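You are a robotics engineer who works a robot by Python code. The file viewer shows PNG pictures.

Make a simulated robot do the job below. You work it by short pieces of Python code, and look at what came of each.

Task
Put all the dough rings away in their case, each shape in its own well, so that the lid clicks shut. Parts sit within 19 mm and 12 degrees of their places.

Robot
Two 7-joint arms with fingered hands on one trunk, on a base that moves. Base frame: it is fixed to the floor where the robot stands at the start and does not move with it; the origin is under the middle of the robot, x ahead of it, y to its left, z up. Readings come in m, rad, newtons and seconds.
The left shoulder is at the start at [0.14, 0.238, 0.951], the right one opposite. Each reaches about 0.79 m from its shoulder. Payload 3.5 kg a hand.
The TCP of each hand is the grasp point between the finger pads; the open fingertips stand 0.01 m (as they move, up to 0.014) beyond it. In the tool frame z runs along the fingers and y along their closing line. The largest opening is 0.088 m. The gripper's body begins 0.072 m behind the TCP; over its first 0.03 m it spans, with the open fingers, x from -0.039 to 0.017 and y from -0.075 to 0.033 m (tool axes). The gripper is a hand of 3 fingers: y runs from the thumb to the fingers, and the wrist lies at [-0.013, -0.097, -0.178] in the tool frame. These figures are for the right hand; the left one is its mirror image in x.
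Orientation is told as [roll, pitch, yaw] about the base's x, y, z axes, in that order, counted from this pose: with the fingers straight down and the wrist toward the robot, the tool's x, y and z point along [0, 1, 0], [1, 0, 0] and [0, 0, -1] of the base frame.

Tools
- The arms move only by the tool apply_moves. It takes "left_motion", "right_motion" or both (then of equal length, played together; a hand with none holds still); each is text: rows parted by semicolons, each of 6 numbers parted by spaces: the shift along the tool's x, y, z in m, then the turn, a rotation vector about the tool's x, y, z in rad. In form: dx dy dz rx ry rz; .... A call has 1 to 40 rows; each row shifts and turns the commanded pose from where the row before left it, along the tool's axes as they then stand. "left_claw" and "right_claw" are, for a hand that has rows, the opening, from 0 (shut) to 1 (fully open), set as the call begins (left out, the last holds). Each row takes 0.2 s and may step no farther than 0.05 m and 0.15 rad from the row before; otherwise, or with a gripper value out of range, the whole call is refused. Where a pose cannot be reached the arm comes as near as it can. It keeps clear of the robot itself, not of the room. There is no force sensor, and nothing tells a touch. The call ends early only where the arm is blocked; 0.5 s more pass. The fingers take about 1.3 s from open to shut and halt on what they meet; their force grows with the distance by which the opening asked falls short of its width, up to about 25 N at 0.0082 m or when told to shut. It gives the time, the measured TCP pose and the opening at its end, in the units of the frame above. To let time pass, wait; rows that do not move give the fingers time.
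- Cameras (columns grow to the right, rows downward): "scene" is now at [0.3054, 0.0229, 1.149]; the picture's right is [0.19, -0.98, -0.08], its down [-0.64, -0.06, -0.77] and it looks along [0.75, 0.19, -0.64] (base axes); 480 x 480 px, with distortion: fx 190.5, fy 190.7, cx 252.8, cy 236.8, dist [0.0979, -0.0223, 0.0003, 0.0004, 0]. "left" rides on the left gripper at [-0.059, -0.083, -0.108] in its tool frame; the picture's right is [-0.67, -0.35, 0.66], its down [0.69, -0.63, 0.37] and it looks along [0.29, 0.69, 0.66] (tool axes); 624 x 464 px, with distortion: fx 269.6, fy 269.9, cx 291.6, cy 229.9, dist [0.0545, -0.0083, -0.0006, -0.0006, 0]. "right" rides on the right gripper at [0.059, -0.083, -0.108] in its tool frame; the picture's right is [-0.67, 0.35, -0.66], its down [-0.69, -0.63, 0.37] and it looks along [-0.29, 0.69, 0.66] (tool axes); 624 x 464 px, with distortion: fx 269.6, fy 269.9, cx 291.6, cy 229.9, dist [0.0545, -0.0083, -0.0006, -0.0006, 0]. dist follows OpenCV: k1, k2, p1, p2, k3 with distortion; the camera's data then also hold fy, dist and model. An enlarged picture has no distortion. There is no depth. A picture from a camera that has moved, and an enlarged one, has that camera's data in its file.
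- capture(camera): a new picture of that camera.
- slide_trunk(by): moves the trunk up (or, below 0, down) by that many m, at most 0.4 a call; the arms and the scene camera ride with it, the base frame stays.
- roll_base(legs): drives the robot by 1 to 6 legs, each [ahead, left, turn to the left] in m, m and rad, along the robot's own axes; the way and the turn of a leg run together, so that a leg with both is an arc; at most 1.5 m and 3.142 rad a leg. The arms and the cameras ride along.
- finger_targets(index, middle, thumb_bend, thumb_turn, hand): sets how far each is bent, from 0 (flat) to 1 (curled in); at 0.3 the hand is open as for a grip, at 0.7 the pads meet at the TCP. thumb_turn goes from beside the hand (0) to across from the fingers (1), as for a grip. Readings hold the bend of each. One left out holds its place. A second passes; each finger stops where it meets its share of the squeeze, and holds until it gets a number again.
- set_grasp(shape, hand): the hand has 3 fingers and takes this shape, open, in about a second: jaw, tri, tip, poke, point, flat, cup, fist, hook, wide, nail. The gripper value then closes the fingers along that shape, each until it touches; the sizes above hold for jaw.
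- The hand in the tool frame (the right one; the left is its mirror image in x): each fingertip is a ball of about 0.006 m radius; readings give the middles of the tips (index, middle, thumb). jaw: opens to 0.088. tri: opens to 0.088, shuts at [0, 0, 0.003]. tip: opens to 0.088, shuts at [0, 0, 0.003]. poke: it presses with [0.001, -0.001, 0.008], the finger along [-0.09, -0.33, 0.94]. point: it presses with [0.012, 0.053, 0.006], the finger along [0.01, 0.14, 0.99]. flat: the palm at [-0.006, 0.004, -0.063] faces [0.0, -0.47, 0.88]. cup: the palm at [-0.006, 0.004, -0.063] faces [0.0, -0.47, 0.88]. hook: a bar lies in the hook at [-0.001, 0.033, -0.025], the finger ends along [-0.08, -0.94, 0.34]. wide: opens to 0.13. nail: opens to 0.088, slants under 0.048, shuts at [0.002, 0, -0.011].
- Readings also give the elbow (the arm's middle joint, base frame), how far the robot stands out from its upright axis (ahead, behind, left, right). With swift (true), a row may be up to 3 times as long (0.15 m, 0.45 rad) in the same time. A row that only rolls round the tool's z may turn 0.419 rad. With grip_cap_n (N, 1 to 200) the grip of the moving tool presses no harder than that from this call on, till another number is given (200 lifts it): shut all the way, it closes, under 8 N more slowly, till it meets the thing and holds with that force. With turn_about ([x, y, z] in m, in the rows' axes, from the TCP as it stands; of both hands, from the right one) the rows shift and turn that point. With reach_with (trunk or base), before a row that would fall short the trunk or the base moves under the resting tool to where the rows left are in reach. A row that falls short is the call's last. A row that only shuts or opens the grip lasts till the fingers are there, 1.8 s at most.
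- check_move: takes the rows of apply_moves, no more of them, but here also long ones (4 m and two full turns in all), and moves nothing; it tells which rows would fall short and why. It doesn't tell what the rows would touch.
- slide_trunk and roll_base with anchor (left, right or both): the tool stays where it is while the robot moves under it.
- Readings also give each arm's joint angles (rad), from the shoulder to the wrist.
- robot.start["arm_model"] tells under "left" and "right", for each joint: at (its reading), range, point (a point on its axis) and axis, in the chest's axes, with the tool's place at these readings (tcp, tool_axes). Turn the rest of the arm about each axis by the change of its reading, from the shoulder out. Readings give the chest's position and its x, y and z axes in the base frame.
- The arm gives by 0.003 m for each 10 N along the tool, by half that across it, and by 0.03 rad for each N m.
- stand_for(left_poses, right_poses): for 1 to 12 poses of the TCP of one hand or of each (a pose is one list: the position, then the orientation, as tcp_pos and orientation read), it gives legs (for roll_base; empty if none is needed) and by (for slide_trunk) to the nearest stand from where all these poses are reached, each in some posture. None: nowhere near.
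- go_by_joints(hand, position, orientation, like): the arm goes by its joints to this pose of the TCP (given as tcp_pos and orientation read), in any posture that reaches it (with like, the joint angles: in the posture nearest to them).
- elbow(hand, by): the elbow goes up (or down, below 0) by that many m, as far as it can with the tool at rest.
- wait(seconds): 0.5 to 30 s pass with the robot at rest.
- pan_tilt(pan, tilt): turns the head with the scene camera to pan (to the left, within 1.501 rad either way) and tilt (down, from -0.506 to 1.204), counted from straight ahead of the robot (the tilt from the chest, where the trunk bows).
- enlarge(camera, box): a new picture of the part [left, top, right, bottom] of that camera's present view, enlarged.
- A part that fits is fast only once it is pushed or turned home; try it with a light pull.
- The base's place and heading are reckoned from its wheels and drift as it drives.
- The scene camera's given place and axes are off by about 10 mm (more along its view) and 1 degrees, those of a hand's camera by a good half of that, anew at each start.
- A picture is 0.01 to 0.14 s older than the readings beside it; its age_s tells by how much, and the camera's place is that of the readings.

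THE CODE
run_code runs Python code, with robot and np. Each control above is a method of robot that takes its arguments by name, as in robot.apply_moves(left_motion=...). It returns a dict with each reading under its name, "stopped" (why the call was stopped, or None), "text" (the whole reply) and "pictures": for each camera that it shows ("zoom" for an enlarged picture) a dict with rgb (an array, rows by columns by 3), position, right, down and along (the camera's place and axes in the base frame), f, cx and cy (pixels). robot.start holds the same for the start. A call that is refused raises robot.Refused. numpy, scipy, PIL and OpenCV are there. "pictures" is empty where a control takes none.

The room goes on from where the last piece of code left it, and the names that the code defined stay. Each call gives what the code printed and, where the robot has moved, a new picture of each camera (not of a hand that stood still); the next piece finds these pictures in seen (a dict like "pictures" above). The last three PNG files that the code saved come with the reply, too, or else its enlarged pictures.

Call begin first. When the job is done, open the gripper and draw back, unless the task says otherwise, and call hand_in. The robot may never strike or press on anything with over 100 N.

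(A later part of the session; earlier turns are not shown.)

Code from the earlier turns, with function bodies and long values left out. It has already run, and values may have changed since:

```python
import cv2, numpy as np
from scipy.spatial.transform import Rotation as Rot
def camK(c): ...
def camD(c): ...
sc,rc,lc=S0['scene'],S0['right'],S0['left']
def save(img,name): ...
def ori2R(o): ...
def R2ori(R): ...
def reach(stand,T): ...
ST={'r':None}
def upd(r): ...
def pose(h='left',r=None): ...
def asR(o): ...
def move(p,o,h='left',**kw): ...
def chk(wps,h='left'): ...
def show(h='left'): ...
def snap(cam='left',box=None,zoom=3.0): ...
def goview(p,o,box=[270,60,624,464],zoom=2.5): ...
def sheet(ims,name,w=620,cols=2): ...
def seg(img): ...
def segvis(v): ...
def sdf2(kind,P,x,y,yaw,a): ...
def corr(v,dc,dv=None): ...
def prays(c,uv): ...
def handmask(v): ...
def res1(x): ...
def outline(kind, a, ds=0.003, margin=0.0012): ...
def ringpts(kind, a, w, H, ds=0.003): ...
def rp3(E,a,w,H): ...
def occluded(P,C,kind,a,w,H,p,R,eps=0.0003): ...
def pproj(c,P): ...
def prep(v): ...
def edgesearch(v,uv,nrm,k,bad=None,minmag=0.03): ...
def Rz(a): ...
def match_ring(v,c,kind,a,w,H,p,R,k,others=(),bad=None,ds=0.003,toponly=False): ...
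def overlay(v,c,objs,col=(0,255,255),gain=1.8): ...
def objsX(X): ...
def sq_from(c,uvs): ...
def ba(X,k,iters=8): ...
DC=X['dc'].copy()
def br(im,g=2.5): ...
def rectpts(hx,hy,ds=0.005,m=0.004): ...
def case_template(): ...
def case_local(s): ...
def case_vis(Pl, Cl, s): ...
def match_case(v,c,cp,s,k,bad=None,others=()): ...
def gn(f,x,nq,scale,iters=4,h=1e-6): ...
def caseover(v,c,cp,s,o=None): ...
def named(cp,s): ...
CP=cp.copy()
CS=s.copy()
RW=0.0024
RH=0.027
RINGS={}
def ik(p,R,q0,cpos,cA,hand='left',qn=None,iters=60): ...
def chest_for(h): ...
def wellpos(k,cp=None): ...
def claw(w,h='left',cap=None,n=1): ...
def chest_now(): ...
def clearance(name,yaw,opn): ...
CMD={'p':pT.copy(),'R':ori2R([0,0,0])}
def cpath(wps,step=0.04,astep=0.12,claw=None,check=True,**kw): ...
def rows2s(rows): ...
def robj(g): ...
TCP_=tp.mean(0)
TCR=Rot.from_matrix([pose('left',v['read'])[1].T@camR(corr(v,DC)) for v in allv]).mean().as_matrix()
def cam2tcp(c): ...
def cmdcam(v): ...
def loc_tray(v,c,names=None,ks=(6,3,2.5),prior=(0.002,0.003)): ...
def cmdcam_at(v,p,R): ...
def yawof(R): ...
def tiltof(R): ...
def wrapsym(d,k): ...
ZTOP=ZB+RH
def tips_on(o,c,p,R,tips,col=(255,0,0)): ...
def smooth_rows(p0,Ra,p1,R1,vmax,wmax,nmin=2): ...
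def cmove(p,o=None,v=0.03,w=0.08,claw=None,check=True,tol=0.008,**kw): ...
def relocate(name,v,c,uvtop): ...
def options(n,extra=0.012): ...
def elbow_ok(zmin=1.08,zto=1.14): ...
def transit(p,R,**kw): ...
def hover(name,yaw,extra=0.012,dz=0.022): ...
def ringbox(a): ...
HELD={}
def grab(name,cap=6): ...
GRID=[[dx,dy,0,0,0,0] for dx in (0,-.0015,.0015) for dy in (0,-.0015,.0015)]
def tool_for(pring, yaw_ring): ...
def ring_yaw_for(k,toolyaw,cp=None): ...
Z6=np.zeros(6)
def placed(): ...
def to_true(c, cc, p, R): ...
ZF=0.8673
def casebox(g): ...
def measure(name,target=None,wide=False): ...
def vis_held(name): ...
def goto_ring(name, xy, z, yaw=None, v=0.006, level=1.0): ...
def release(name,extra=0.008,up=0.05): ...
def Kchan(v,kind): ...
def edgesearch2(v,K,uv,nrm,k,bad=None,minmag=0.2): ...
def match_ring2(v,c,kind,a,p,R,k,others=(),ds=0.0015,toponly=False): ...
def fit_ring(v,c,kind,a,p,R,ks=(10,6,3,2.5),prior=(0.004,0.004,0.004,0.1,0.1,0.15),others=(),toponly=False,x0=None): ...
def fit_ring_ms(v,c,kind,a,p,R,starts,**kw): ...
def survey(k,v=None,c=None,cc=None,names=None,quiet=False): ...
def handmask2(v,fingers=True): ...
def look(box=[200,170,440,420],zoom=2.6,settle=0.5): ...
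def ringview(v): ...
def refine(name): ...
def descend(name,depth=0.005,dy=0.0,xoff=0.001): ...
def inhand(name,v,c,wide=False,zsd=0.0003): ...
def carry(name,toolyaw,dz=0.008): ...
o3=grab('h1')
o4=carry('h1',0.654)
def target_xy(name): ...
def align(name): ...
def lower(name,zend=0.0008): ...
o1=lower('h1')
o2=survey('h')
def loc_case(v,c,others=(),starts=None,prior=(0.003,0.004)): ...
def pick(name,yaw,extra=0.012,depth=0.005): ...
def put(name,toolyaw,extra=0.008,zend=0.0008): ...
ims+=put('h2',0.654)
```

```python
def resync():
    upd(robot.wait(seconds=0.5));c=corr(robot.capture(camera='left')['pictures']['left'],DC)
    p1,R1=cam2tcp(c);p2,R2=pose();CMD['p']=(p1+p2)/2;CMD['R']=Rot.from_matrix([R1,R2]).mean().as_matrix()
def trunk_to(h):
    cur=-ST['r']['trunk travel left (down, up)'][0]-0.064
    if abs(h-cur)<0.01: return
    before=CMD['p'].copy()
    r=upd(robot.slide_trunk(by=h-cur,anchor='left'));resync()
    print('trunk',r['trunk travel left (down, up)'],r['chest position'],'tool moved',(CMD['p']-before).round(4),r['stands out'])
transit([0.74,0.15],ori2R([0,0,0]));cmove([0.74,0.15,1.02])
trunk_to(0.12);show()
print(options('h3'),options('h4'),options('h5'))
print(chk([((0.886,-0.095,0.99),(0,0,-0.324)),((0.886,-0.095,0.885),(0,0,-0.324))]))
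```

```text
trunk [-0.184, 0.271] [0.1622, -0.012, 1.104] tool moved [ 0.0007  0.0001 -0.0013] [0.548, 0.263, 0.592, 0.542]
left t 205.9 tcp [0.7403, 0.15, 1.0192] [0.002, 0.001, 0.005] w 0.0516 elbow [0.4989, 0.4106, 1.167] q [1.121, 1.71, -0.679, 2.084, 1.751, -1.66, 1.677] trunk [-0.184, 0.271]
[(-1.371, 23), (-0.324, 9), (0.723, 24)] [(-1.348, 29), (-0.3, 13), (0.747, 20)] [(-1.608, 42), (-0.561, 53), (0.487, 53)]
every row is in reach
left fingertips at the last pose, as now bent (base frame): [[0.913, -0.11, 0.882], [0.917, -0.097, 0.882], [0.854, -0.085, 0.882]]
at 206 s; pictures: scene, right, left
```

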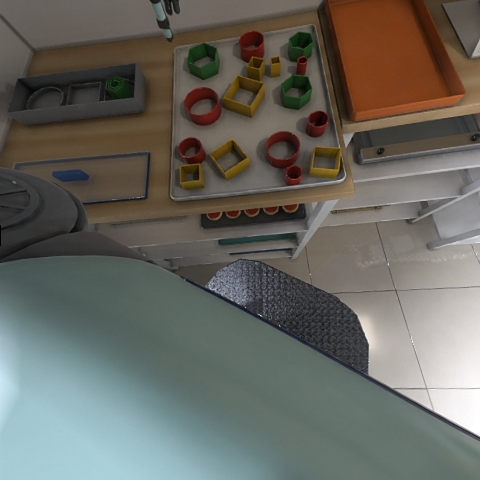

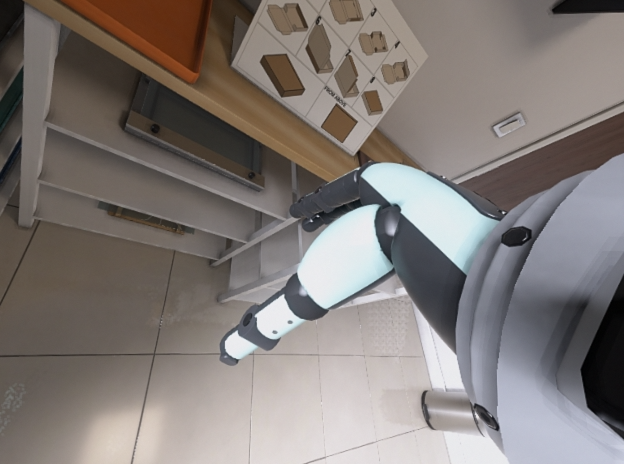

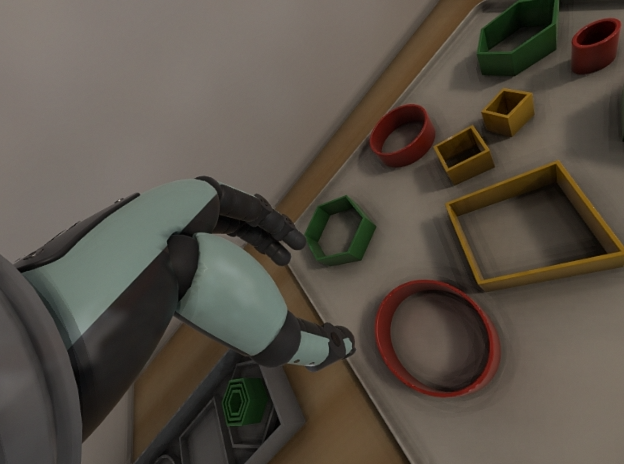

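```python
def hover(name,yaw,extra=0.012,dz=0.022):
    g=RINGS[name];opn=min(0.088,2*g['a']+extra)
    R=ori2R([0,0,yaw]);p=np.r_[g['p'][:2],ZTOP+dz]-R@[0.001,0,0]
    transit(p,R,claw=None if ST['r']['left_shape']=='wide' else opn/0.088)
    elbow_ok(1.09,1.14);print('elbow',ST['r']['left_elbow'],ST['r']['left_joint angles'])
    cmove(p,R,v=0.012)
    return refine(name)
ims=pick('h3',RINGS['h3']['yaw']-np.pi/3);show();ims+=put('h3',0.654);sheet(ims,'a.png',w=500);show()
```

```text
elbow [0.6095, 0.156, 1.0998] [1.541, 0.742, -0.822, 1.033, 1.393, -1.576, 1.091]
h3 seen d [ 1.6 -0.8 -0.7] dyaw 0.1 n 265 inl 0.79
at depth: ring top in tool [ 2.  -0.9 -5. ] tilt 0.1 203 0.81
closed 0.0498 [[-0.0047, 0.0273, 0.0033], [0.009, 0.0295, 0.0027], [0.0, -0.0347, 0.0028]]
in hand: top [ 2.  -2.1 -4.9] tips mid y -3.2 axis [ 0.025 -0.005] yaw -0.3 n 194 inl 0.8 med 0.14 w 0.0497
left t 219.9 tcp [0.8865, -0.0966, 0.9314] [-0.001, 0.0, -0.325] w 0.0497 elbow [0.6087, 0.1637, 1.0677] q [1.438, 0.716, -0.827, 1.04, 1.292, -1.464, 1.073] trunk [-0.184, 0.271]
in hand: top [ 2.1 -2.2 -5. ] tips mid y -3.2 axis [ 0.033 -0.002] yaw -0.3 n 195 inl 0.72 med 0.17 w 0.0496
   case: cam d [ 0.6 -0.4 -0.8 -0.8  1.6 -4.3] 284 / 313   ring vs well [ 0.7 -0.8 34.1] yaw -0.2 tilt 0.5
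in hand: top [ 2.1 -2.2 -5. ] tips mid y -3.2 axis [ 0.033 -0.003] yaw -0.3 n 195 inl 0.72 med 0.17 w 0.0496
   case: cam d [ 2.3 -0.7 -0.6 -0.3  1.5 -0.1] 270 / 311   ring vs well [ 1.7  0.1 31.3] yaw 0.2 tilt 0.1
in hand: top [ 2.1 -2.2 -5. ] tips mid y -3.2 axis [ 0.032 -0.002] yaw -0.3 n 195 inl 0.72 med 0.18 w 0.0496
   case: cam d [ 1.2 -0.7 -0.8  0.6  2.4 -3.9] 280 / 315   ring vs well [-0.5  0.2 32.4] yaw -0.2 tilt 0.1
in hand: top [ 2.  -2.3 -5. ] tips mid y -3.2 axis [ 0.03 -0.  ] yaw -0.2 n 196 inl 0.44 med 0.25 w 0.0496
   case: cam d [ 1.4 -0.6 -0.3  0.8  1.6  0.8] 237 / 277   ring vs well [ 0.2  0.4 20.6] yaw 0.3 tilt 0.2
in hand: top [ 2.  -2.2 -5. ] tips mid y -3.2 axis [ 0.029 -0.005] yaw -0.3 n 194 inl 0.63 med 0.15 w 0.0496
   case: cam d [ 1.8 -0.4  0.   0.2 -0.1  1.1] 203 / 247   ring vs well [1.  0.4 6.2] yaw -0.0 tilt 0.3
in hand: top [ 2.2 -2.1 -5.1] tips mid y -3.2 axis [ 0.033 -0.002] yaw -0.4 n 194 inl 0.78 med 0.2 w 0.0496
   case: cam d [ 0.3 -0.6 -0.   0.4 -0.2  0.6] 201 / 239   ring vs well [-1.   0.1  0.9] yaw -0.2 tilt 0.1
   case: cam d [ 1.8 -0.2 -0.7  0.3  1.3  0.4] 357 / 380    h3 off [-0.7  0.7] yaw -0.2 n 183 inl 1.0
   h2 off [0.9 0.6] yaw -0.1 n 171 inl 1.0
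   h1 off [0.5 0.6] yaw -0.2 n 132 inl 0.98
   h0 off [-0.1  0.5] yaw -1.2 n 84 inl 1.0
left t 242.3 tcp [0.7793, 0.3637, 0.9401] [0.031, 0.0, 0.658] w 0.062 elbow [0.4451, 0.4291, 1.1979] q [0.757, 1.936, -0.815, 1.792, 1.569, -1.349, 1.843] trunk [-0.184, 0.271]
at 242 s; pictures: scene, left, a.png
```

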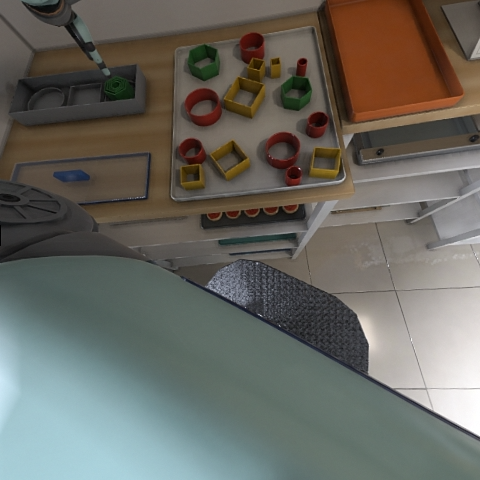

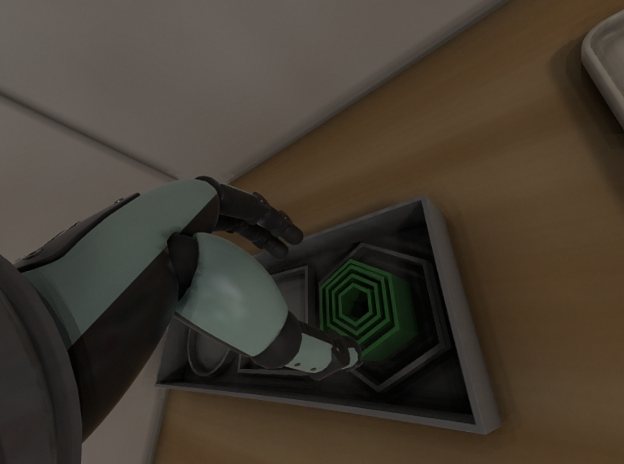

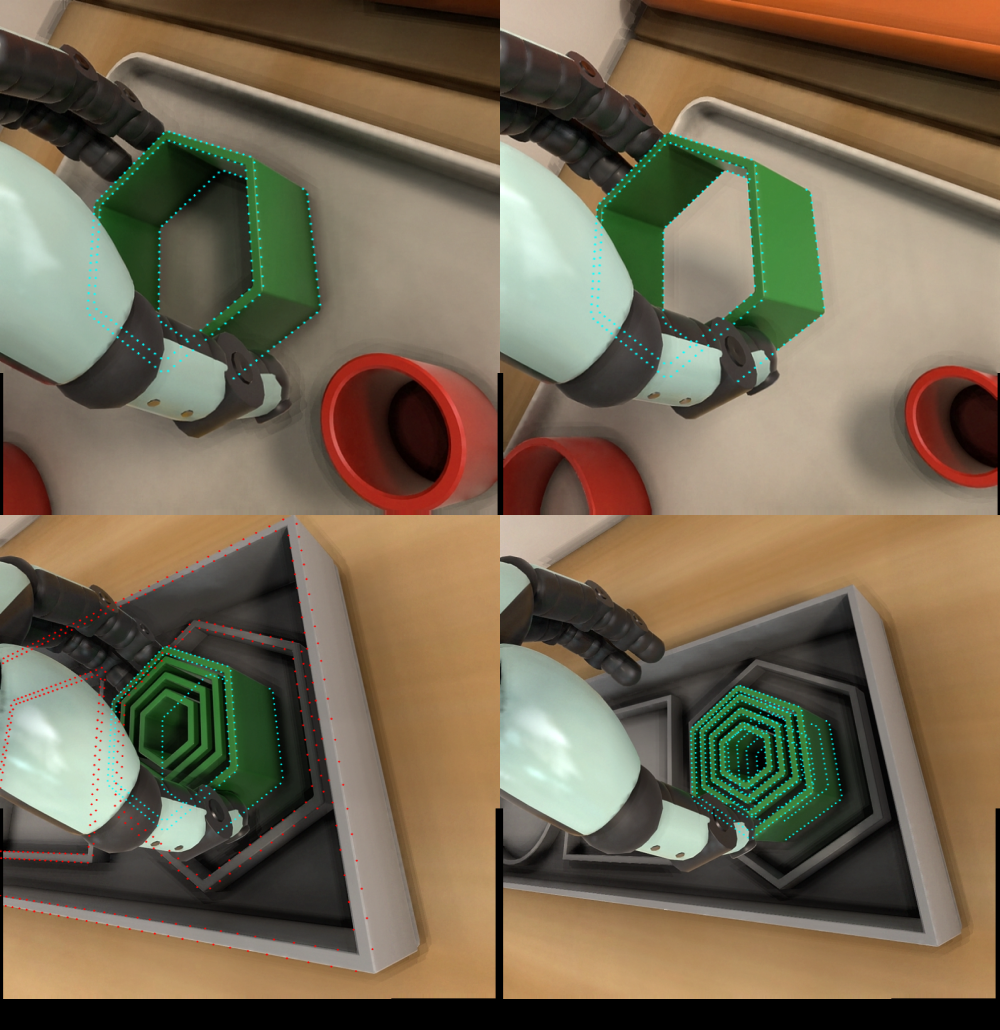

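```python
ims=pick('h4',RINGS['h4']['yaw']-np.pi/3);show();ims+=put('h4',0.654);sheet(ims,'a.png',w=500);show()
```

```text
elbow [0.6063, 0.2339, 1.0921] [1.422, 0.969, -0.852, 1.789, 1.574, -1.927, 1.74]
h4 seen d [ 1.3 -1.4 -0.7] dyaw 0.1 n 303 inl 0.78
at depth: ring top in tool [ 1.3  0.1 -5.3] tilt 0.1 242 0.79
closed 0.0611 [[-0.0045, 0.0339, 0.0025], [0.0093, 0.034, 0.0028], [-0.0002, -0.0391, 0.0032]]
in hand: top [ 1.5 -1.9 -5.5] tips mid y -2.4 axis [-0.016 -0.002] yaw -0.1 n 239 inl 0.76 med 0.14 w 0.0591
left t 259.2 tcp [0.7477, -0.0847, 0.9319] [-0.002, -0.001, -0.299] w 0.0591 elbow [0.6041, 0.2354, 1.0537] q [1.288, 0.916, -0.859, 1.787, 1.398, -1.833, 1.705] trunk [-0.184, 0.271]
in hand: top [ 1.5 -2.  -5.4] tips mid y -2.7 axis [-0.015  0.001] yaw -0.5 n 242 inl 0.68 med 0.15 w 0.0601
   case: cam d [ 1.8  0.1 -0.7 -1.1  1.1 -1.2] 245 / 277   ring vs well [ 1.6 -0.1 34.1] yaw -0.4 tilt 0.2
in hand: top [ 1.5 -1.9 -5.4] tips mid y -2.7 axis [-0.015  0.001] yaw -0.5 n 242 inl 0.68 med 0.15 w 0.0601
   case: cam d [ 1.3 -0.1 -0.8 -2.9  1.   0.3] 237 / 272   ring vs well [-0.8 -0.3 30.7] yaw 0.1 tilt 0.1
in hand: top [ 1.6 -1.8 -5.3] tips mid y -2.7 axis [-0.019 -0.005] yaw -0.5 n 241 inl 0.51 med 0.2 w 0.0601
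   case: cam d [ 0.4 -0.1 -0.  -3.   0.9  1.9] 220 / 253   ring vs well [-1.   0.4 20.7] yaw 0.1 tilt 0.3
in hand: top [ 1.5 -1.9 -5.5] tips mid y -2.7 axis [-0.017 -0.001] yaw -0.5 n 242 inl 0.67 med 0.16 w 0.0601
   case: cam d [ 0.5 -1.  -1.2 -2.1  0.9  3.3] 186 / 223   ring vs well [-0.3 -0.9  5. ] yaw 0.1 tilt 0.1
in hand: top [ 1.5 -1.9 -5.4] tips mid y -2.7 axis [-0.014 -0.002] yaw -0.5 n 242 inl 0.66 med 0.23 w 0.0601
   case: cam d [ 1.4  0.1 -0.5 -2.6  0.8  4.2] 173 / 224   ring vs well [0.9 1.2 1.4] yaw 0.0 tilt 0.2
   case: cam d [ 1.6 -0.1 -0.9 -3.6  1.8  4.3] 315 / 346    h4 off [1.3 1.5] yaw 0.0 n 207 inl 0.93
   h3 off [-0.7  0.6] yaw -0.2 n 180 inl 0.98
   h2 off [0.8 0.5] yaw -0.1 n 177 inl 1.0
   h1 off [0.5 0.5] yaw -0.1 n 132 inl 1.0
   h0 off [-0.1  0.4] yaw -1.1 n 84 inl 1.0
left t 280.0 tcp [0.7796, 0.3651, 0.9402] [-0.018, 0.002, 0.664] w 0.0711 elbow [0.4418, 0.434, 1.2041] q [0.705, 1.965, -0.794, 1.798, 1.56, -1.26, 1.845] trunk [-0.184, 0.271]
at 280 s; pictures: scene, left, a.png
```

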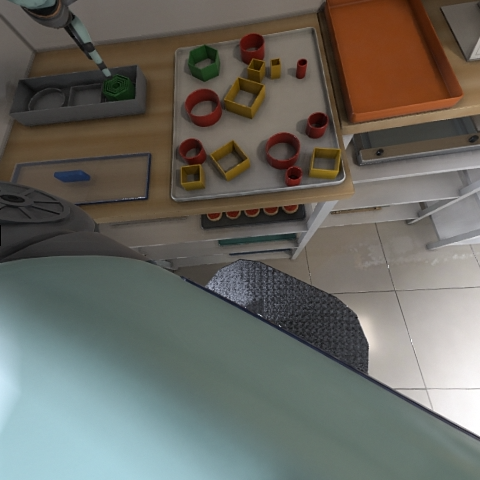

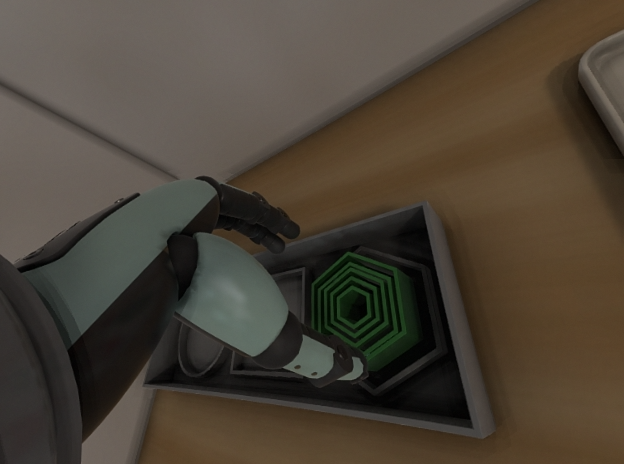

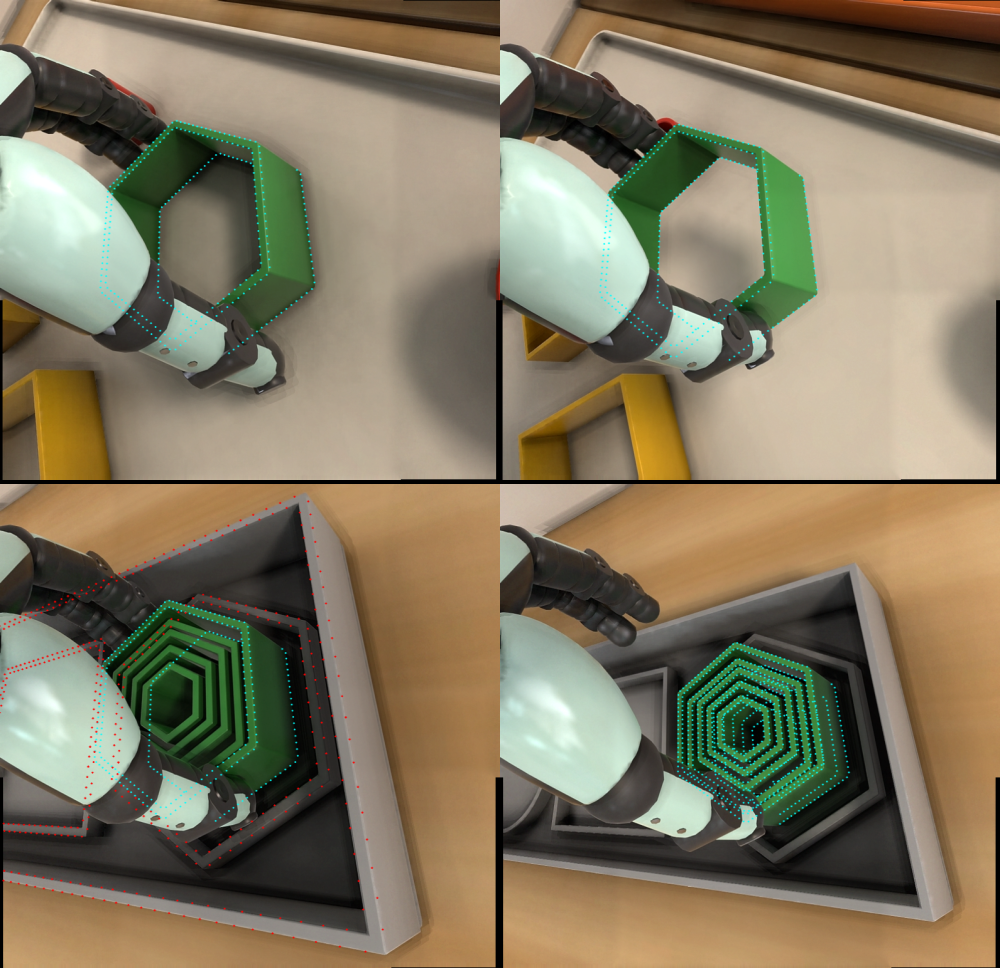

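```python
NR={'c':7,'s':6,'h':6}
def target_xy(name):
    g=RINGS[name];w=wellpos(g['k'])[:2];inn=g['k']+str(g['i']-1)
    if g['i']==0: return w
    p=RINGS[inn]['p'][:2];d=w-p;n=np.linalg.norm(d);lim=0.0008 if n<0.003 else 0.0012
    return p+d*min(1,lim/max(n,1e-9))
def align(name):
    xy=target_xy(name)
    for it in range(5):
        cur=HELD['true'][0][:2]
        goto_ring(name,cur+0.75*(xy-cur),ZF+RH+(0.004 if it%2==0 else 0.0055),v=0.004);measure(name)
        e=np.linalg.norm(HELD['true'][0][:2]-xy)
        if e<0.001: break
    else: raise RuntimeError('not aligned')
def lower(name,zend=0.0008):
    g=RINGS[name];xy=target_xy(name);last=g['i']==NR[g['k']]-1;w=wellpos(g['k'])[:2]
    for z in ((RH-0.006,0.013,0.006,zend) if last else (RH-0.007,0.006,zend)):
        if z<zend: continue
        if last and z<0.02: xy=(xy+w)/2
        hp,hR=HELD['p'].copy(),HELD['R'].copy();cur=HELD['true'][0][:2]
        goto_ring(name,cur+0.5*(xy-cur),ZF+z,v=0.004,level=0.0);measure(name)
        if last and z==0.013:
            for it in range(3):
                cur=HELD['true'][0][:2]
                if np.linalg.norm(cur-w)<0.0015: break
                goto_ring(name,cur+0.6*(w-cur),ZF+z+0.001*(it%2==0),v=0.004,level=0.0);measure(name)
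        sl=np.linalg.norm(HELD['p']-hp);an=np.linalg.norm(Rot.from_matrix(hR.T@HELD['R']).as_rotvec()[:2])
        if sl>0.0025 or an>0.06: save(vis_held(name),'bad.png');raise RuntimeError('ring shifted in the hand %.4f %.3f'%(sl,an))
    return vis_held(name)
def casebox(g): return [200,150,520,464]
ims=pick('h5',RINGS['h5']['yaw']);show();ims+=put('h5',0.654,extra=0.007);sheet(ims,'a.png',w=500);show()
```

```text
elbow [0.5789, 0.3187, 1.1019] [1.251, 1.248, -0.735, 1.492, 1.546, -2.032, 1.965]
h5 seen d [0.3 1.5 0. ] dyaw 0.2 n 321 inl 0.84
  (slow: 2 rows took 2.8 s)
at depth: ring top in tool [ 0.2 -0.2 -4.4] tilt 0.3 290 0.73
closed 0.0677 [[-0.0047, 0.0398, 0.0028], [0.0094, 0.0413, 0.0036], [-0.0001, -0.0417, 0.0018]]
in hand: top [ 0.2 -0.1 -4.4] tips mid y -0.6 axis [-0.018  0.014] yaw -0.0 n 296 inl 0.66 med 0.1 w 0.0677
left t 297.8 tcp [0.8668, 0.1508, 0.932] [0.0, -0.003, 0.486] w 0.0677 elbow [0.5734, 0.3255, 1.0809] q [1.159, 1.227, -0.778, 1.504, 1.431, -1.888, 1.962] trunk [-0.184, 0.271]
in hand: top [ 0.3 -0.2 -4.5] tips mid y -0.3 axis [0.    0.013] yaw -0.3 n 297 inl 0.65 med 0.11 w 0.0669
   case: cam d [ 2.5  0.2 -0.4 -1.5  2.1  1.1] 228 / 261   ring vs well [ 2.3 -0.3 34.4] yaw -0.2 tilt 1.0
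in hand: top [ 0.3 -0.2 -4.5] tips mid y -0.3 axis [0.001 0.012] yaw -0.3 n 297 inl 0.62 med 0.15 w 0.0669
   case: cam d [ 1.4  1.3 -0.4 -2.9 -0.9 -1.6] 229 / 251   ring vs well [ 0.7  1.4 30.9] yaw -0.1 tilt 0.2
in hand: top [ 0.3 -0.1 -4.5] tips mid y -0.3 axis [0.002 0.01 ] yaw -0.3 n 297 inl 0.49 med 0.19 w 0.0669
   case: cam d [ 1.3  1.4 -1.3 -3.  -1.8 -4.1] 217 / 233   ring vs well [ 1.   1.2 20.1] yaw -0.2 tilt 0.4
in hand: top [ 0.3 -0.2 -4.5] tips mid y -0.3 axis [-0.008  0.013] yaw 0.3 n 299 inl 0.49 med 0.17 w 0.0671
   case: cam d [ 1.5  0.8 -0.7 -3.  -1.9  2.2] 213 / 224   ring vs well [ 0.2  0.5 13.7] yaw 1.0 tilt 0.3
in hand: top [ 0.7 -0.2 -4.3] tips mid y -0.4 axis [-0.022  0.013] yaw -0.6 n 295 inl 0.59 med 0.16 w 0.0681
   case: cam d [ 1.4  1.3 -0.1 -2.6 -0.1  1.3] 192 / 220   ring vs well [-0.6  1.5  6.4] yaw -0.9 tilt 1.2
in hand: top [ 0.9 -0.1 -4.4] tips mid y -0.4 axis [-0.002  0.009] yaw -0.7 n 298 inl 0.5 med 0.18 w 0.0681
   case: cam d [ 0.1  0.2 -0.6 -2.5 -0.3 -5.2] 166 / 200   ring vs well [-0.6 -0.6  0.5] yaw -0.5 tilt 0.3
   case: cam d [ 2.6  0.8 -2.1 -2.9  0.4  2. ] 309 / 331    h5 off [-0.2 -0.7] yaw -0.2 n 236 inl 0.95
   h4 off [0.9 1.3] yaw -0.1 n 213 inl 0.94
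   h3 off [-0.8  0.6] yaw -0.0 n 199 inl 0.96
   h2 off [0.8 0.6] yaw -0.2 n 180 inl 1.0
   h1 off [0.5 0.6] yaw -0.1 n 132 inl 1.0
   h0 off [-0.1  0.5] yaw -1.1 n 84 inl 1.0
left t 316.3 tcp [0.7775, 0.3628, 0.9396] [-0.002, -0.014, 0.664] w 0.0763 elbow [0.4452, 0.4364, 1.2033] q [0.675, 1.963, -0.763, 1.815, 1.541, -1.283, 1.874] trunk [-0.184, 0.271]
at 316 s; pictures: scene, left, a.png
```

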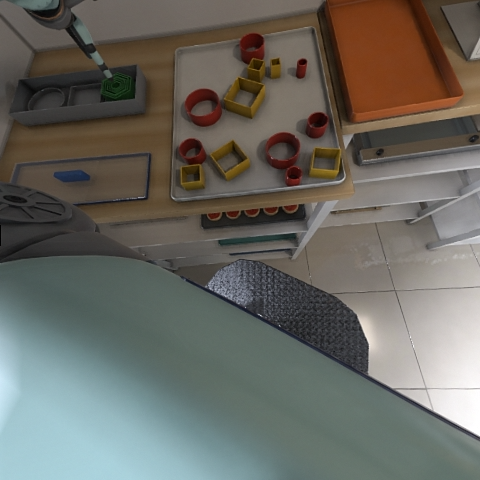

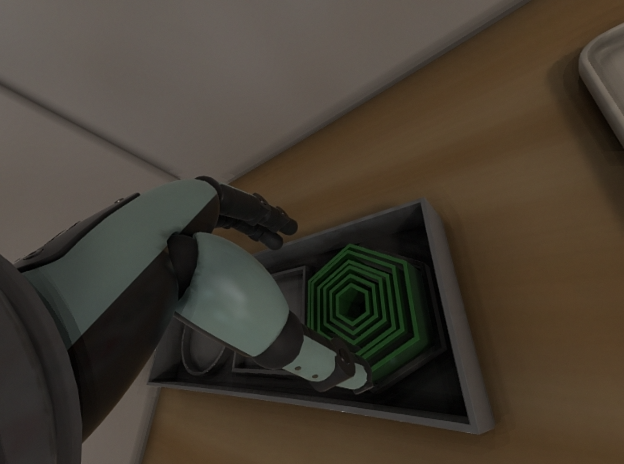

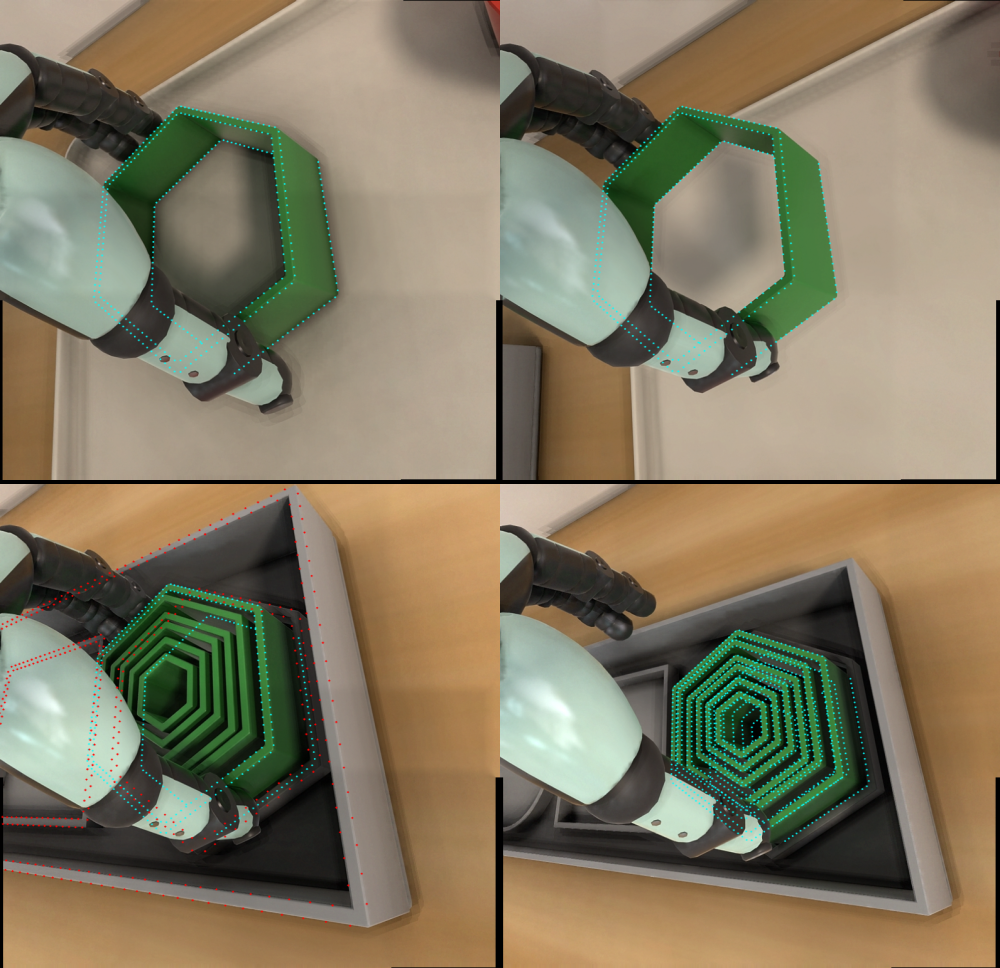

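```python
print(options('s0'),options('s1'),options('c0'))
ims=pick('s0',RINGS['s0']['yaw']);show();ims+=put('s0',0.13);sheet(ims,'a.png',w=500);show()
```

```text
[(-1.455, -1), (0.116, 14)] [(-0.386, 8), (1.185, 2)] [(-1.2, 20), (-1.0, 22), (-0.8, 25), (-0.6, 29), (-0.4, 33), (-0.2, 37), (-0.0, 39), (0.2, 34), (0.4, 29), (0.6, 25), (0.8, 22)]
elbow [0.6071, 0.2156, 1.0922] [1.417, 0.904, -0.826, 1.47, 1.484, -2.04, 1.901]
s0 seen d [-0.2 -0.2  0.2] dyaw -0.3 n 125 inl 0.98
at depth: ring top in tool [-0.1 -0.3 -4.6] tilt 0.4 127 0.98
closed 0.02 [[-0.0059, 0.0146, 0.003], [0.0098, 0.0149, 0.0026], [0.0003, -0.018, 0.0017]]
in hand: top [ 0.1 -1.3 -4.5] tips mid y -1.6 axis [0.013 0.005] yaw 0.0 n 116 inl 0.83 med 0.17 w 0.02
left t 332.3 tcp [0.8294, -0.0331, 0.9333] [-0.001, -0.001, 0.11] w 0.02 elbow [0.6017, 0.222, 1.0616] q [1.312, 0.887, -0.84, 1.489, 1.358, -1.929, 1.874] trunk [-0.184, 0.271]
in hand: top [ 0.4 -1.4 -4.5] tips mid y -1.5 axis [-0.034  0.008] yaw 0.1 n 118 inl 0.77 med 0.14 w 0.0199
   case: cam d [ 1.1 -1.2 -1.4  5.   1.6  2.8] 316 / 325   ring vs well [ 0.4  1.2 33.9] yaw 0.3 tilt 3.0
in hand: top [ 0.4 -1.5 -4.6] tips mid y -2.1 axis [-0.018 -0.   ] yaw -0.0 n 117 inl 0.72 med 0.13 w 0.02
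   case: cam d [ 1.   0.2 -1.   0.6 -2.6  1.5] 284 / 308   ring vs well [ 0.8  0.5 31.4] yaw -0.2 tilt 1.4
in hand: top [ 0.4 -1.5 -4.5] tips mid y -2.1 axis [-0.017 -0.   ] yaw 0.0 n 117 inl 0.75 med 0.16 w 0.02
   case: cam d [ 1.3 -0.5 -2.2  1.  -2.8 -2.1] 260 / 275   ring vs well [ 0.9 -0.6 18.9] yaw -0.2 tilt 1.4
in hand: top [-0.  -1.5 -4.5] tips mid y -1.8 axis [0.017 0.008] yaw 0.7 n 116 inl 0.89 med 0.17 w 0.0202
   case: cam d [ 0.4  0.1 -0.9 -1.1 -2.2  3.1] 223 / 251   ring vs well [-0.8 -1.   7.2] yaw 1.0 tilt 3.3
in hand: top [-0.4 -1.3 -4.6] tips mid y -1.7 axis [-0.045  0.009] yaw 0.9 n 121 inl 0.9 med 0.11 w 0.0197
   case: cam d [ 0.7  0.1 -0.  -1.1 -1.3  5.2] 194 / 240   ring vs well [-0.4  1.   1.6] yaw 0.3 tilt 0.3
Traceback (most recent call last):
  File "code46", line 3, in <module>
    ims=pick('s0',RINGS['s0']['yaw']);show();ims+=put('s0',0.13);sheet(ims,'a.png',w=500);show()
                                                  ~~~^^^^^^^^^^^
  File "code41", line 20, in put
    o4=carry(name,toolyaw);align(name);o5=lower(name,zend);release(name,extra);o6=survey(RINGS[name]['k']);return [o5,o6]
                                          ~~~~~^^^^^^^^^^^
  File "code45", line 29, in lower
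    if sl>0.0025 or an>0.06: save(vis_held(name),'bad.png');raise RuntimeError('ring shifted in the hand %.4f %.3f'%(sl,an))
                                                            ^^^^^^^^^^^^^^^^^^^^^^^^^^^^^^^^^^^^^^^^^^^^^^^^^^^^^^^^^^^^^^^^
RuntimeError: ring shifted in the hand 0.0013 0.062
at 350 s; pictures: scene, left, bad.png
```

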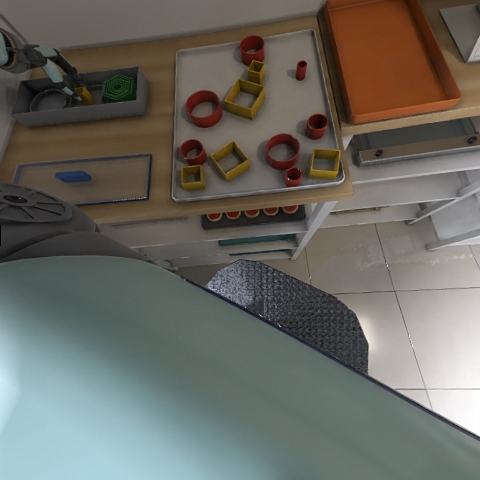

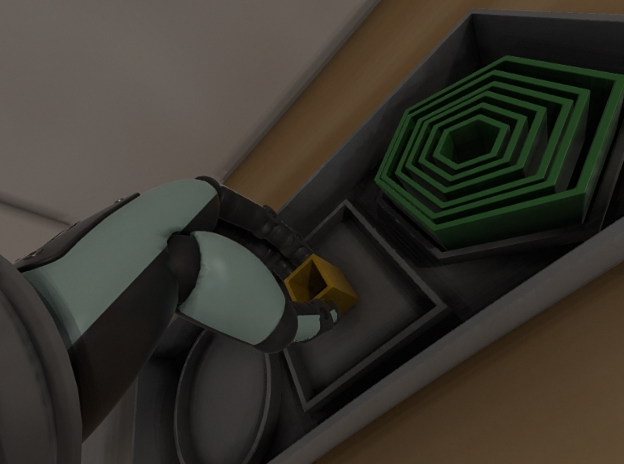

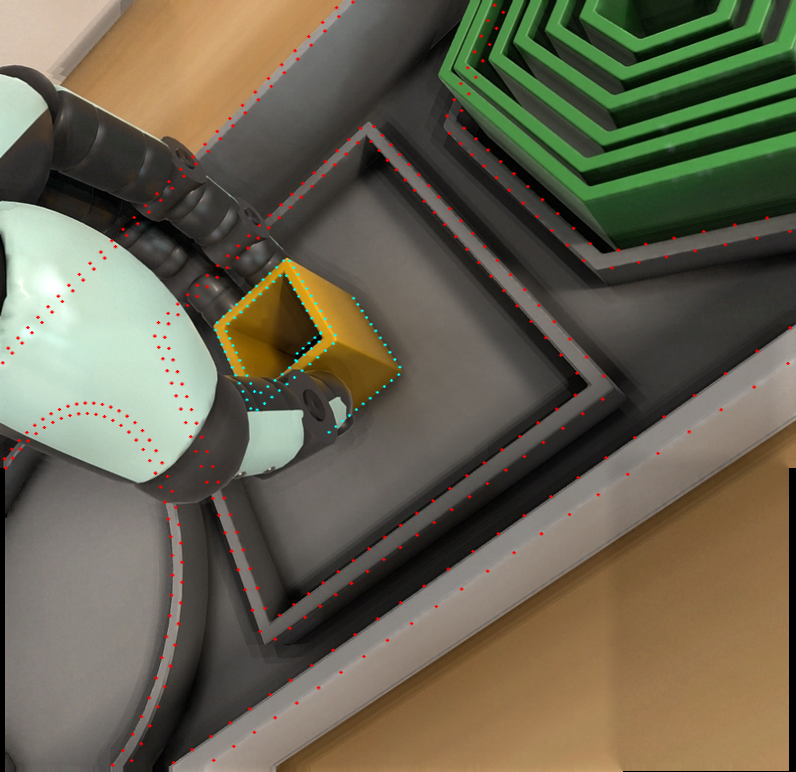

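```python
release('s0');o=survey('s');print()
def lower(name,zend=0.0008):
    g=RINGS[name];xy=target_xy(name);last=g['i']==NR[g['k']]-1;w=wellpos(g['k'])[:2]
    for z in ((RH-0.006,0.013,0.006,zend) if last else (RH-0.007,0.006,zend)):
        if z<zend: continue
        if last and z<0.02: xy=(xy+w)/2
        hp,hR=HELD['p'].copy(),HELD['R'].copy();cur=HELD['true'][0][:2]
        goto_ring(name,cur+0.5*(xy-cur),ZF+z,v=0.004,level=0.4);measure(name)
        if last and z==0.013:
            for it in range(3):
                cur=HELD['true'][0][:2]
                if np.linalg.norm(cur-w)<0.0015: break
                goto_ring(name,cur+0.6*(w-cur),ZF+z+0.001*(it%2==0),v=0.004,level=0.4);measure(name)
        sl=np.linalg.norm(HELD['p']-hp)
        if sl>0.003 or tiltof(HELD['true'][1])>4: save(vis_held(name),'bad.png');raise RuntimeError('ring shifted in the hand %.4f %.1f'%(sl,tiltof(HELD['true'][1])))
    return vis_held(name)
ims=pick('s1',RINGS['s1']['yaw']-np.pi/2);show();ims+=put('s1',0.13);sheet(ims,'a.png',w=500);show()
```

```text
case: cam d [ 0.4  0.3 -1.2 -0.3  0.2  5.8] 342 / 373    s0 off [0.6 1.7] yaw 0.2 n 126 inl 0.95

elbow [0.5871, 0.303, 1.1444] [1.506, 1.265, -1.096, 1.606, 1.623, -1.388, 1.173]
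s1 seen d [ 1.9 -0.2  0.2] dyaw 0.6 n 196 inl 0.96
at depth: ring top in tool [ 0.8 -0.7 -5. ] tilt 0.2 159 0.97
closed 0.0297 [[-0.0051, 0.02, 0.0036], [0.009, 0.021, 0.0029], [-0.0002, -0.0221, 0.0023]]
in hand: top [ 0.5 -0.5 -5.1] tips mid y -1.2 axis [-0.025  0.017] yaw 0.3 n 148 inl 0.94 med 0.24 w 0.0296
left t 371.7 tcp [0.8285, 0.0133, 0.9341] [0.001, 0.002, -0.38] w 0.0296 elbow [0.588, 0.3033, 1.1168] q [1.391, 1.232, -1.101, 1.614, 1.489, -1.288, 1.192] trunk [-0.184, 0.271]
in hand: top [ 1.  -1.3 -5.1] tips mid y -2.0 axis [-0.011 -0.011] yaw 0.1 n 148 inl 0.84 med 0.18 w 0.0292
   case: cam d [ 0.9 -0.  -1.7  1.8  1.   1.5] 293 / 307   ring vs well [ 0.7  0.4 33.3] yaw -0.2 tilt 1.7
in hand: top [ 1.4 -0.9 -5.1] tips mid y -1.7 axis [0.013 0.005] yaw -0.5 n 145 inl 0.79 med 0.2 w 0.0294
   case: cam d [ 1.  -0.5 -2.7  4.6 -0.3 -1.4] 295 / 304   ring vs well [ 0.9  0.3 30.3] yaw -0.8 tilt 1.4
in hand: top [ 1.4 -0.9 -5. ] tips mid y -1.7 axis [ 0.026 -0.   ] yaw -0.4 n 145 inl 0.78 med 0.21 w 0.0294
   case: cam d [-0.5  0.2 -2.1  2.   0.7 -0.5] 288 / 304   ring vs well [-0.9  0.6 20.3] yaw 0.2 tilt 1.6
in hand: top [ 0.4 -0.1 -5. ] tips mid y -1.7 axis [0.001 0.057] yaw 1.0 n 150 inl 0.78 med 0.25 w 0.0283
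   case: cam d [ 0.1  0.2 -1.  -0.2  0.6  2.8] 230 / 252   ring vs well [-0.6  0.4  7. ] yaw 1.7 tilt 3.5
in hand: top [ 0.7 -0.6 -5.2] tips mid y -1.0 axis [-0.002  0.017] yaw 0.7 n 147 inl 0.87 med 0.18 w 0.0294
   case: cam d [ 1.1  0.  -0.9 -1.3  0.7  5.2] 202 / 234   ring vs well [1.2 0.9 1. ] yaw -0.2 tilt 0.4
   case: cam d [ 1.3  0.2 -1.9 -2.4  2.6  5.7] 348 / 387    s1 off [1.6 1.4] yaw -0.5 n 129 inl 1.0
   s0 off [0.8 1.7] yaw 0.1 n 91 inl 1.0
left t 392.9 tcp [0.766, 0.4587, 0.9393] [0.001, -0.019, 0.113] w 0.0406 elbow [0.3971, 0.4447, 1.2261] q [1.08, 2.14, -1.442, 1.597, 2.004, -0.555, 0.443] trunk [-0.184, 0.271]
at 393 s; pictures: scene, left, a.png
```

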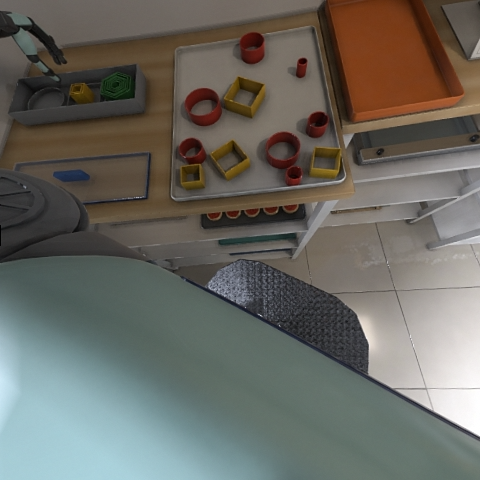

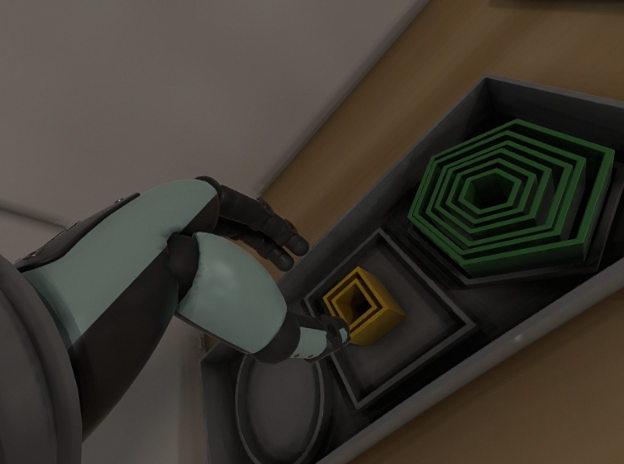

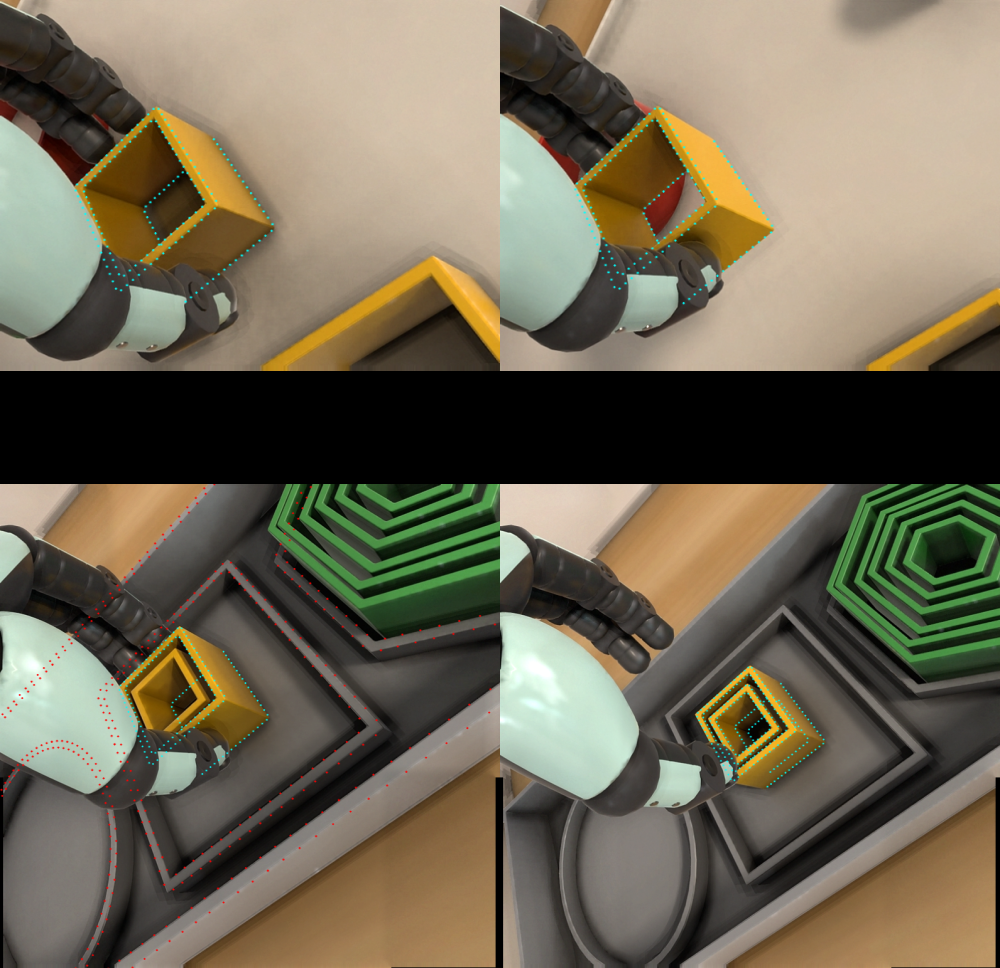

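```python
ZF=0.8679
for g in RINGS.values():
    if g['where']=='case': g['p'][2]=ZF
survey('s',*HELD['sv'])
CAP=10
def pick(name,yaw,extra=0.012,depth=0.005):
    o1=hover(name,yaw,extra);o2=descend(name,depth);o3=grab(name,cap=CAP);return [o2,o3]
def put(name,toolyaw,extra=0.008,zend=0.0004):
    o4=carry(name,toolyaw);align(name);o5=lower(name,zend);release(name,extra);o6=survey(RINGS[name]['k']);return [o5,o6]
ims=pick('c0',-0.2);show();ims+=put('c0',0.6);sheet(ims,'a.png',w=500);show()
```

```text
s1 off [1.3 1.2] yaw -0.5 n 129 inl 0.99
   s0 off [0.5 1.5] yaw 0.1 n 91 inl 1.0
elbow [0.613, 0.1949, 1.1302] [1.627, 0.906, -1.114, 1.401, 1.529, -1.662, 1.571]
c0 seen d [ 1.2 -1.5  0.5] dyaw 0.0 n 116 inl 0.78
at depth: ring top in tool [-0.6 -1.1 -4.7] tilt 0.2 106 0.81
closed 0.0162 [[-0.0046, 0.0132, 0.0038], [0.0094, 0.0101, 0.0032], [0.0006, -0.0187, 0.0032]]
in hand: top [ 0.3 -2.4 -4.7] tips mid y -4.0 axis [0.01  0.016] yaw 0.0 n 99 inl 0.61 med 0.16 w 0.0161
left t 410.9 tcp [0.824, -0.0977, 0.9333] [0.006, -0.002, -0.196] w 0.0161 elbow [0.6127, 0.1964, 1.102] q [1.531, 0.881, -1.141, 1.412, 1.408, -1.559, 1.581] trunk [-0.184, 0.271]
in hand: top [ 0.9 -2.  -4.7] tips mid y -3.9 axis [-0.008  0.034] yaw 0.0 n 93 inl 0.54 med 0.1 w 0.0152
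   case: cam d [ 1.9 -0.2 -1.9  1.2 -0.5 -2.1] 223 / 285   ring vs well [ 1.4  0.8 33.2] yaw 0.0 tilt 1.4
in hand: top [ 0.9 -2.  -4.7] tips mid y -3.9 axis [-0.009  0.035] yaw 0.0 n 94 inl 0.55 med 0.1 w 0.0152
   case: cam d [ 2.2 -1.  -1.9 -0.2 -1.  -1.4] 221 / 283   ring vs well [ 0.7 -0.8 30.9] yaw 0.0 tilt 0.1
in hand: top [ 0.7 -2.1 -4.7] tips mid y -3.4 axis [0.003 0.033] yaw 0.0 n 94 inl 0.55 med 0.07 w 0.0152
   case: cam d [ 2.2 -1.1 -1.4 -0.5 -0.5 -1. ] 210 / 285   ring vs well [ 0.3 -0.8 33. ] yaw 0.0 tilt 0.7
in hand: top [ 0.7 -2.1 -4.7] tips mid y -3.4 axis [0.004 0.032] yaw 0.0 n 94 inl 0.57 med 0.09 w 0.0151
   case: cam d [ 1.6  1.3 -0.3 -3.1 -3.  -0.8] 208 / 276   ring vs well [-0.1  1.7 20.9] yaw 0.0 tilt 0.7
in hand: top [ 0.7 -2.1 -4.7] tips mid y -3.4 axis [0.004 0.033] yaw 0.0 n 94 inl 0.68 med 0.14 w 0.0151
   case: cam d [ 1.4  0.1 -1.6 -0.9 -3.2 -1.3] 201 / 261   ring vs well [-0.2 -0.2  4.9] yaw 0.0 tilt 0.3
in hand: top [ 0.8 -1.9 -4.7] tips mid y -3.4 axis [-0.003  0.032] yaw 0.0 n 94 inl 0.68 med 0.15 w 0.0151
   case: cam d [ 1.3  0.5 -1.6 -0.1  0.5 -1.7] 210 / 258   ring vs well [-0.7  0.9  0.5] yaw 0.0 tilt 0.4
   case: cam d [ 2.4 -0.5 -2.8  1.7 -0.3 -1.8] 236 / 302    c0 off [-0.5  1.3] yaw 0.0 n 107 inl 0.83
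left t 434.6 tcp [0.7532, 0.5599, 0.9403] [0.003, -0.031, 0.599] w 0.0311 elbow [0.4037, 0.4456, 1.2211] q [1.037, 2.124, -1.492, 1.426, 1.817, -0.66, 0.967] trunk [-0.184, 0.271]
at 435 s; pictures: scene, left, a.png
```

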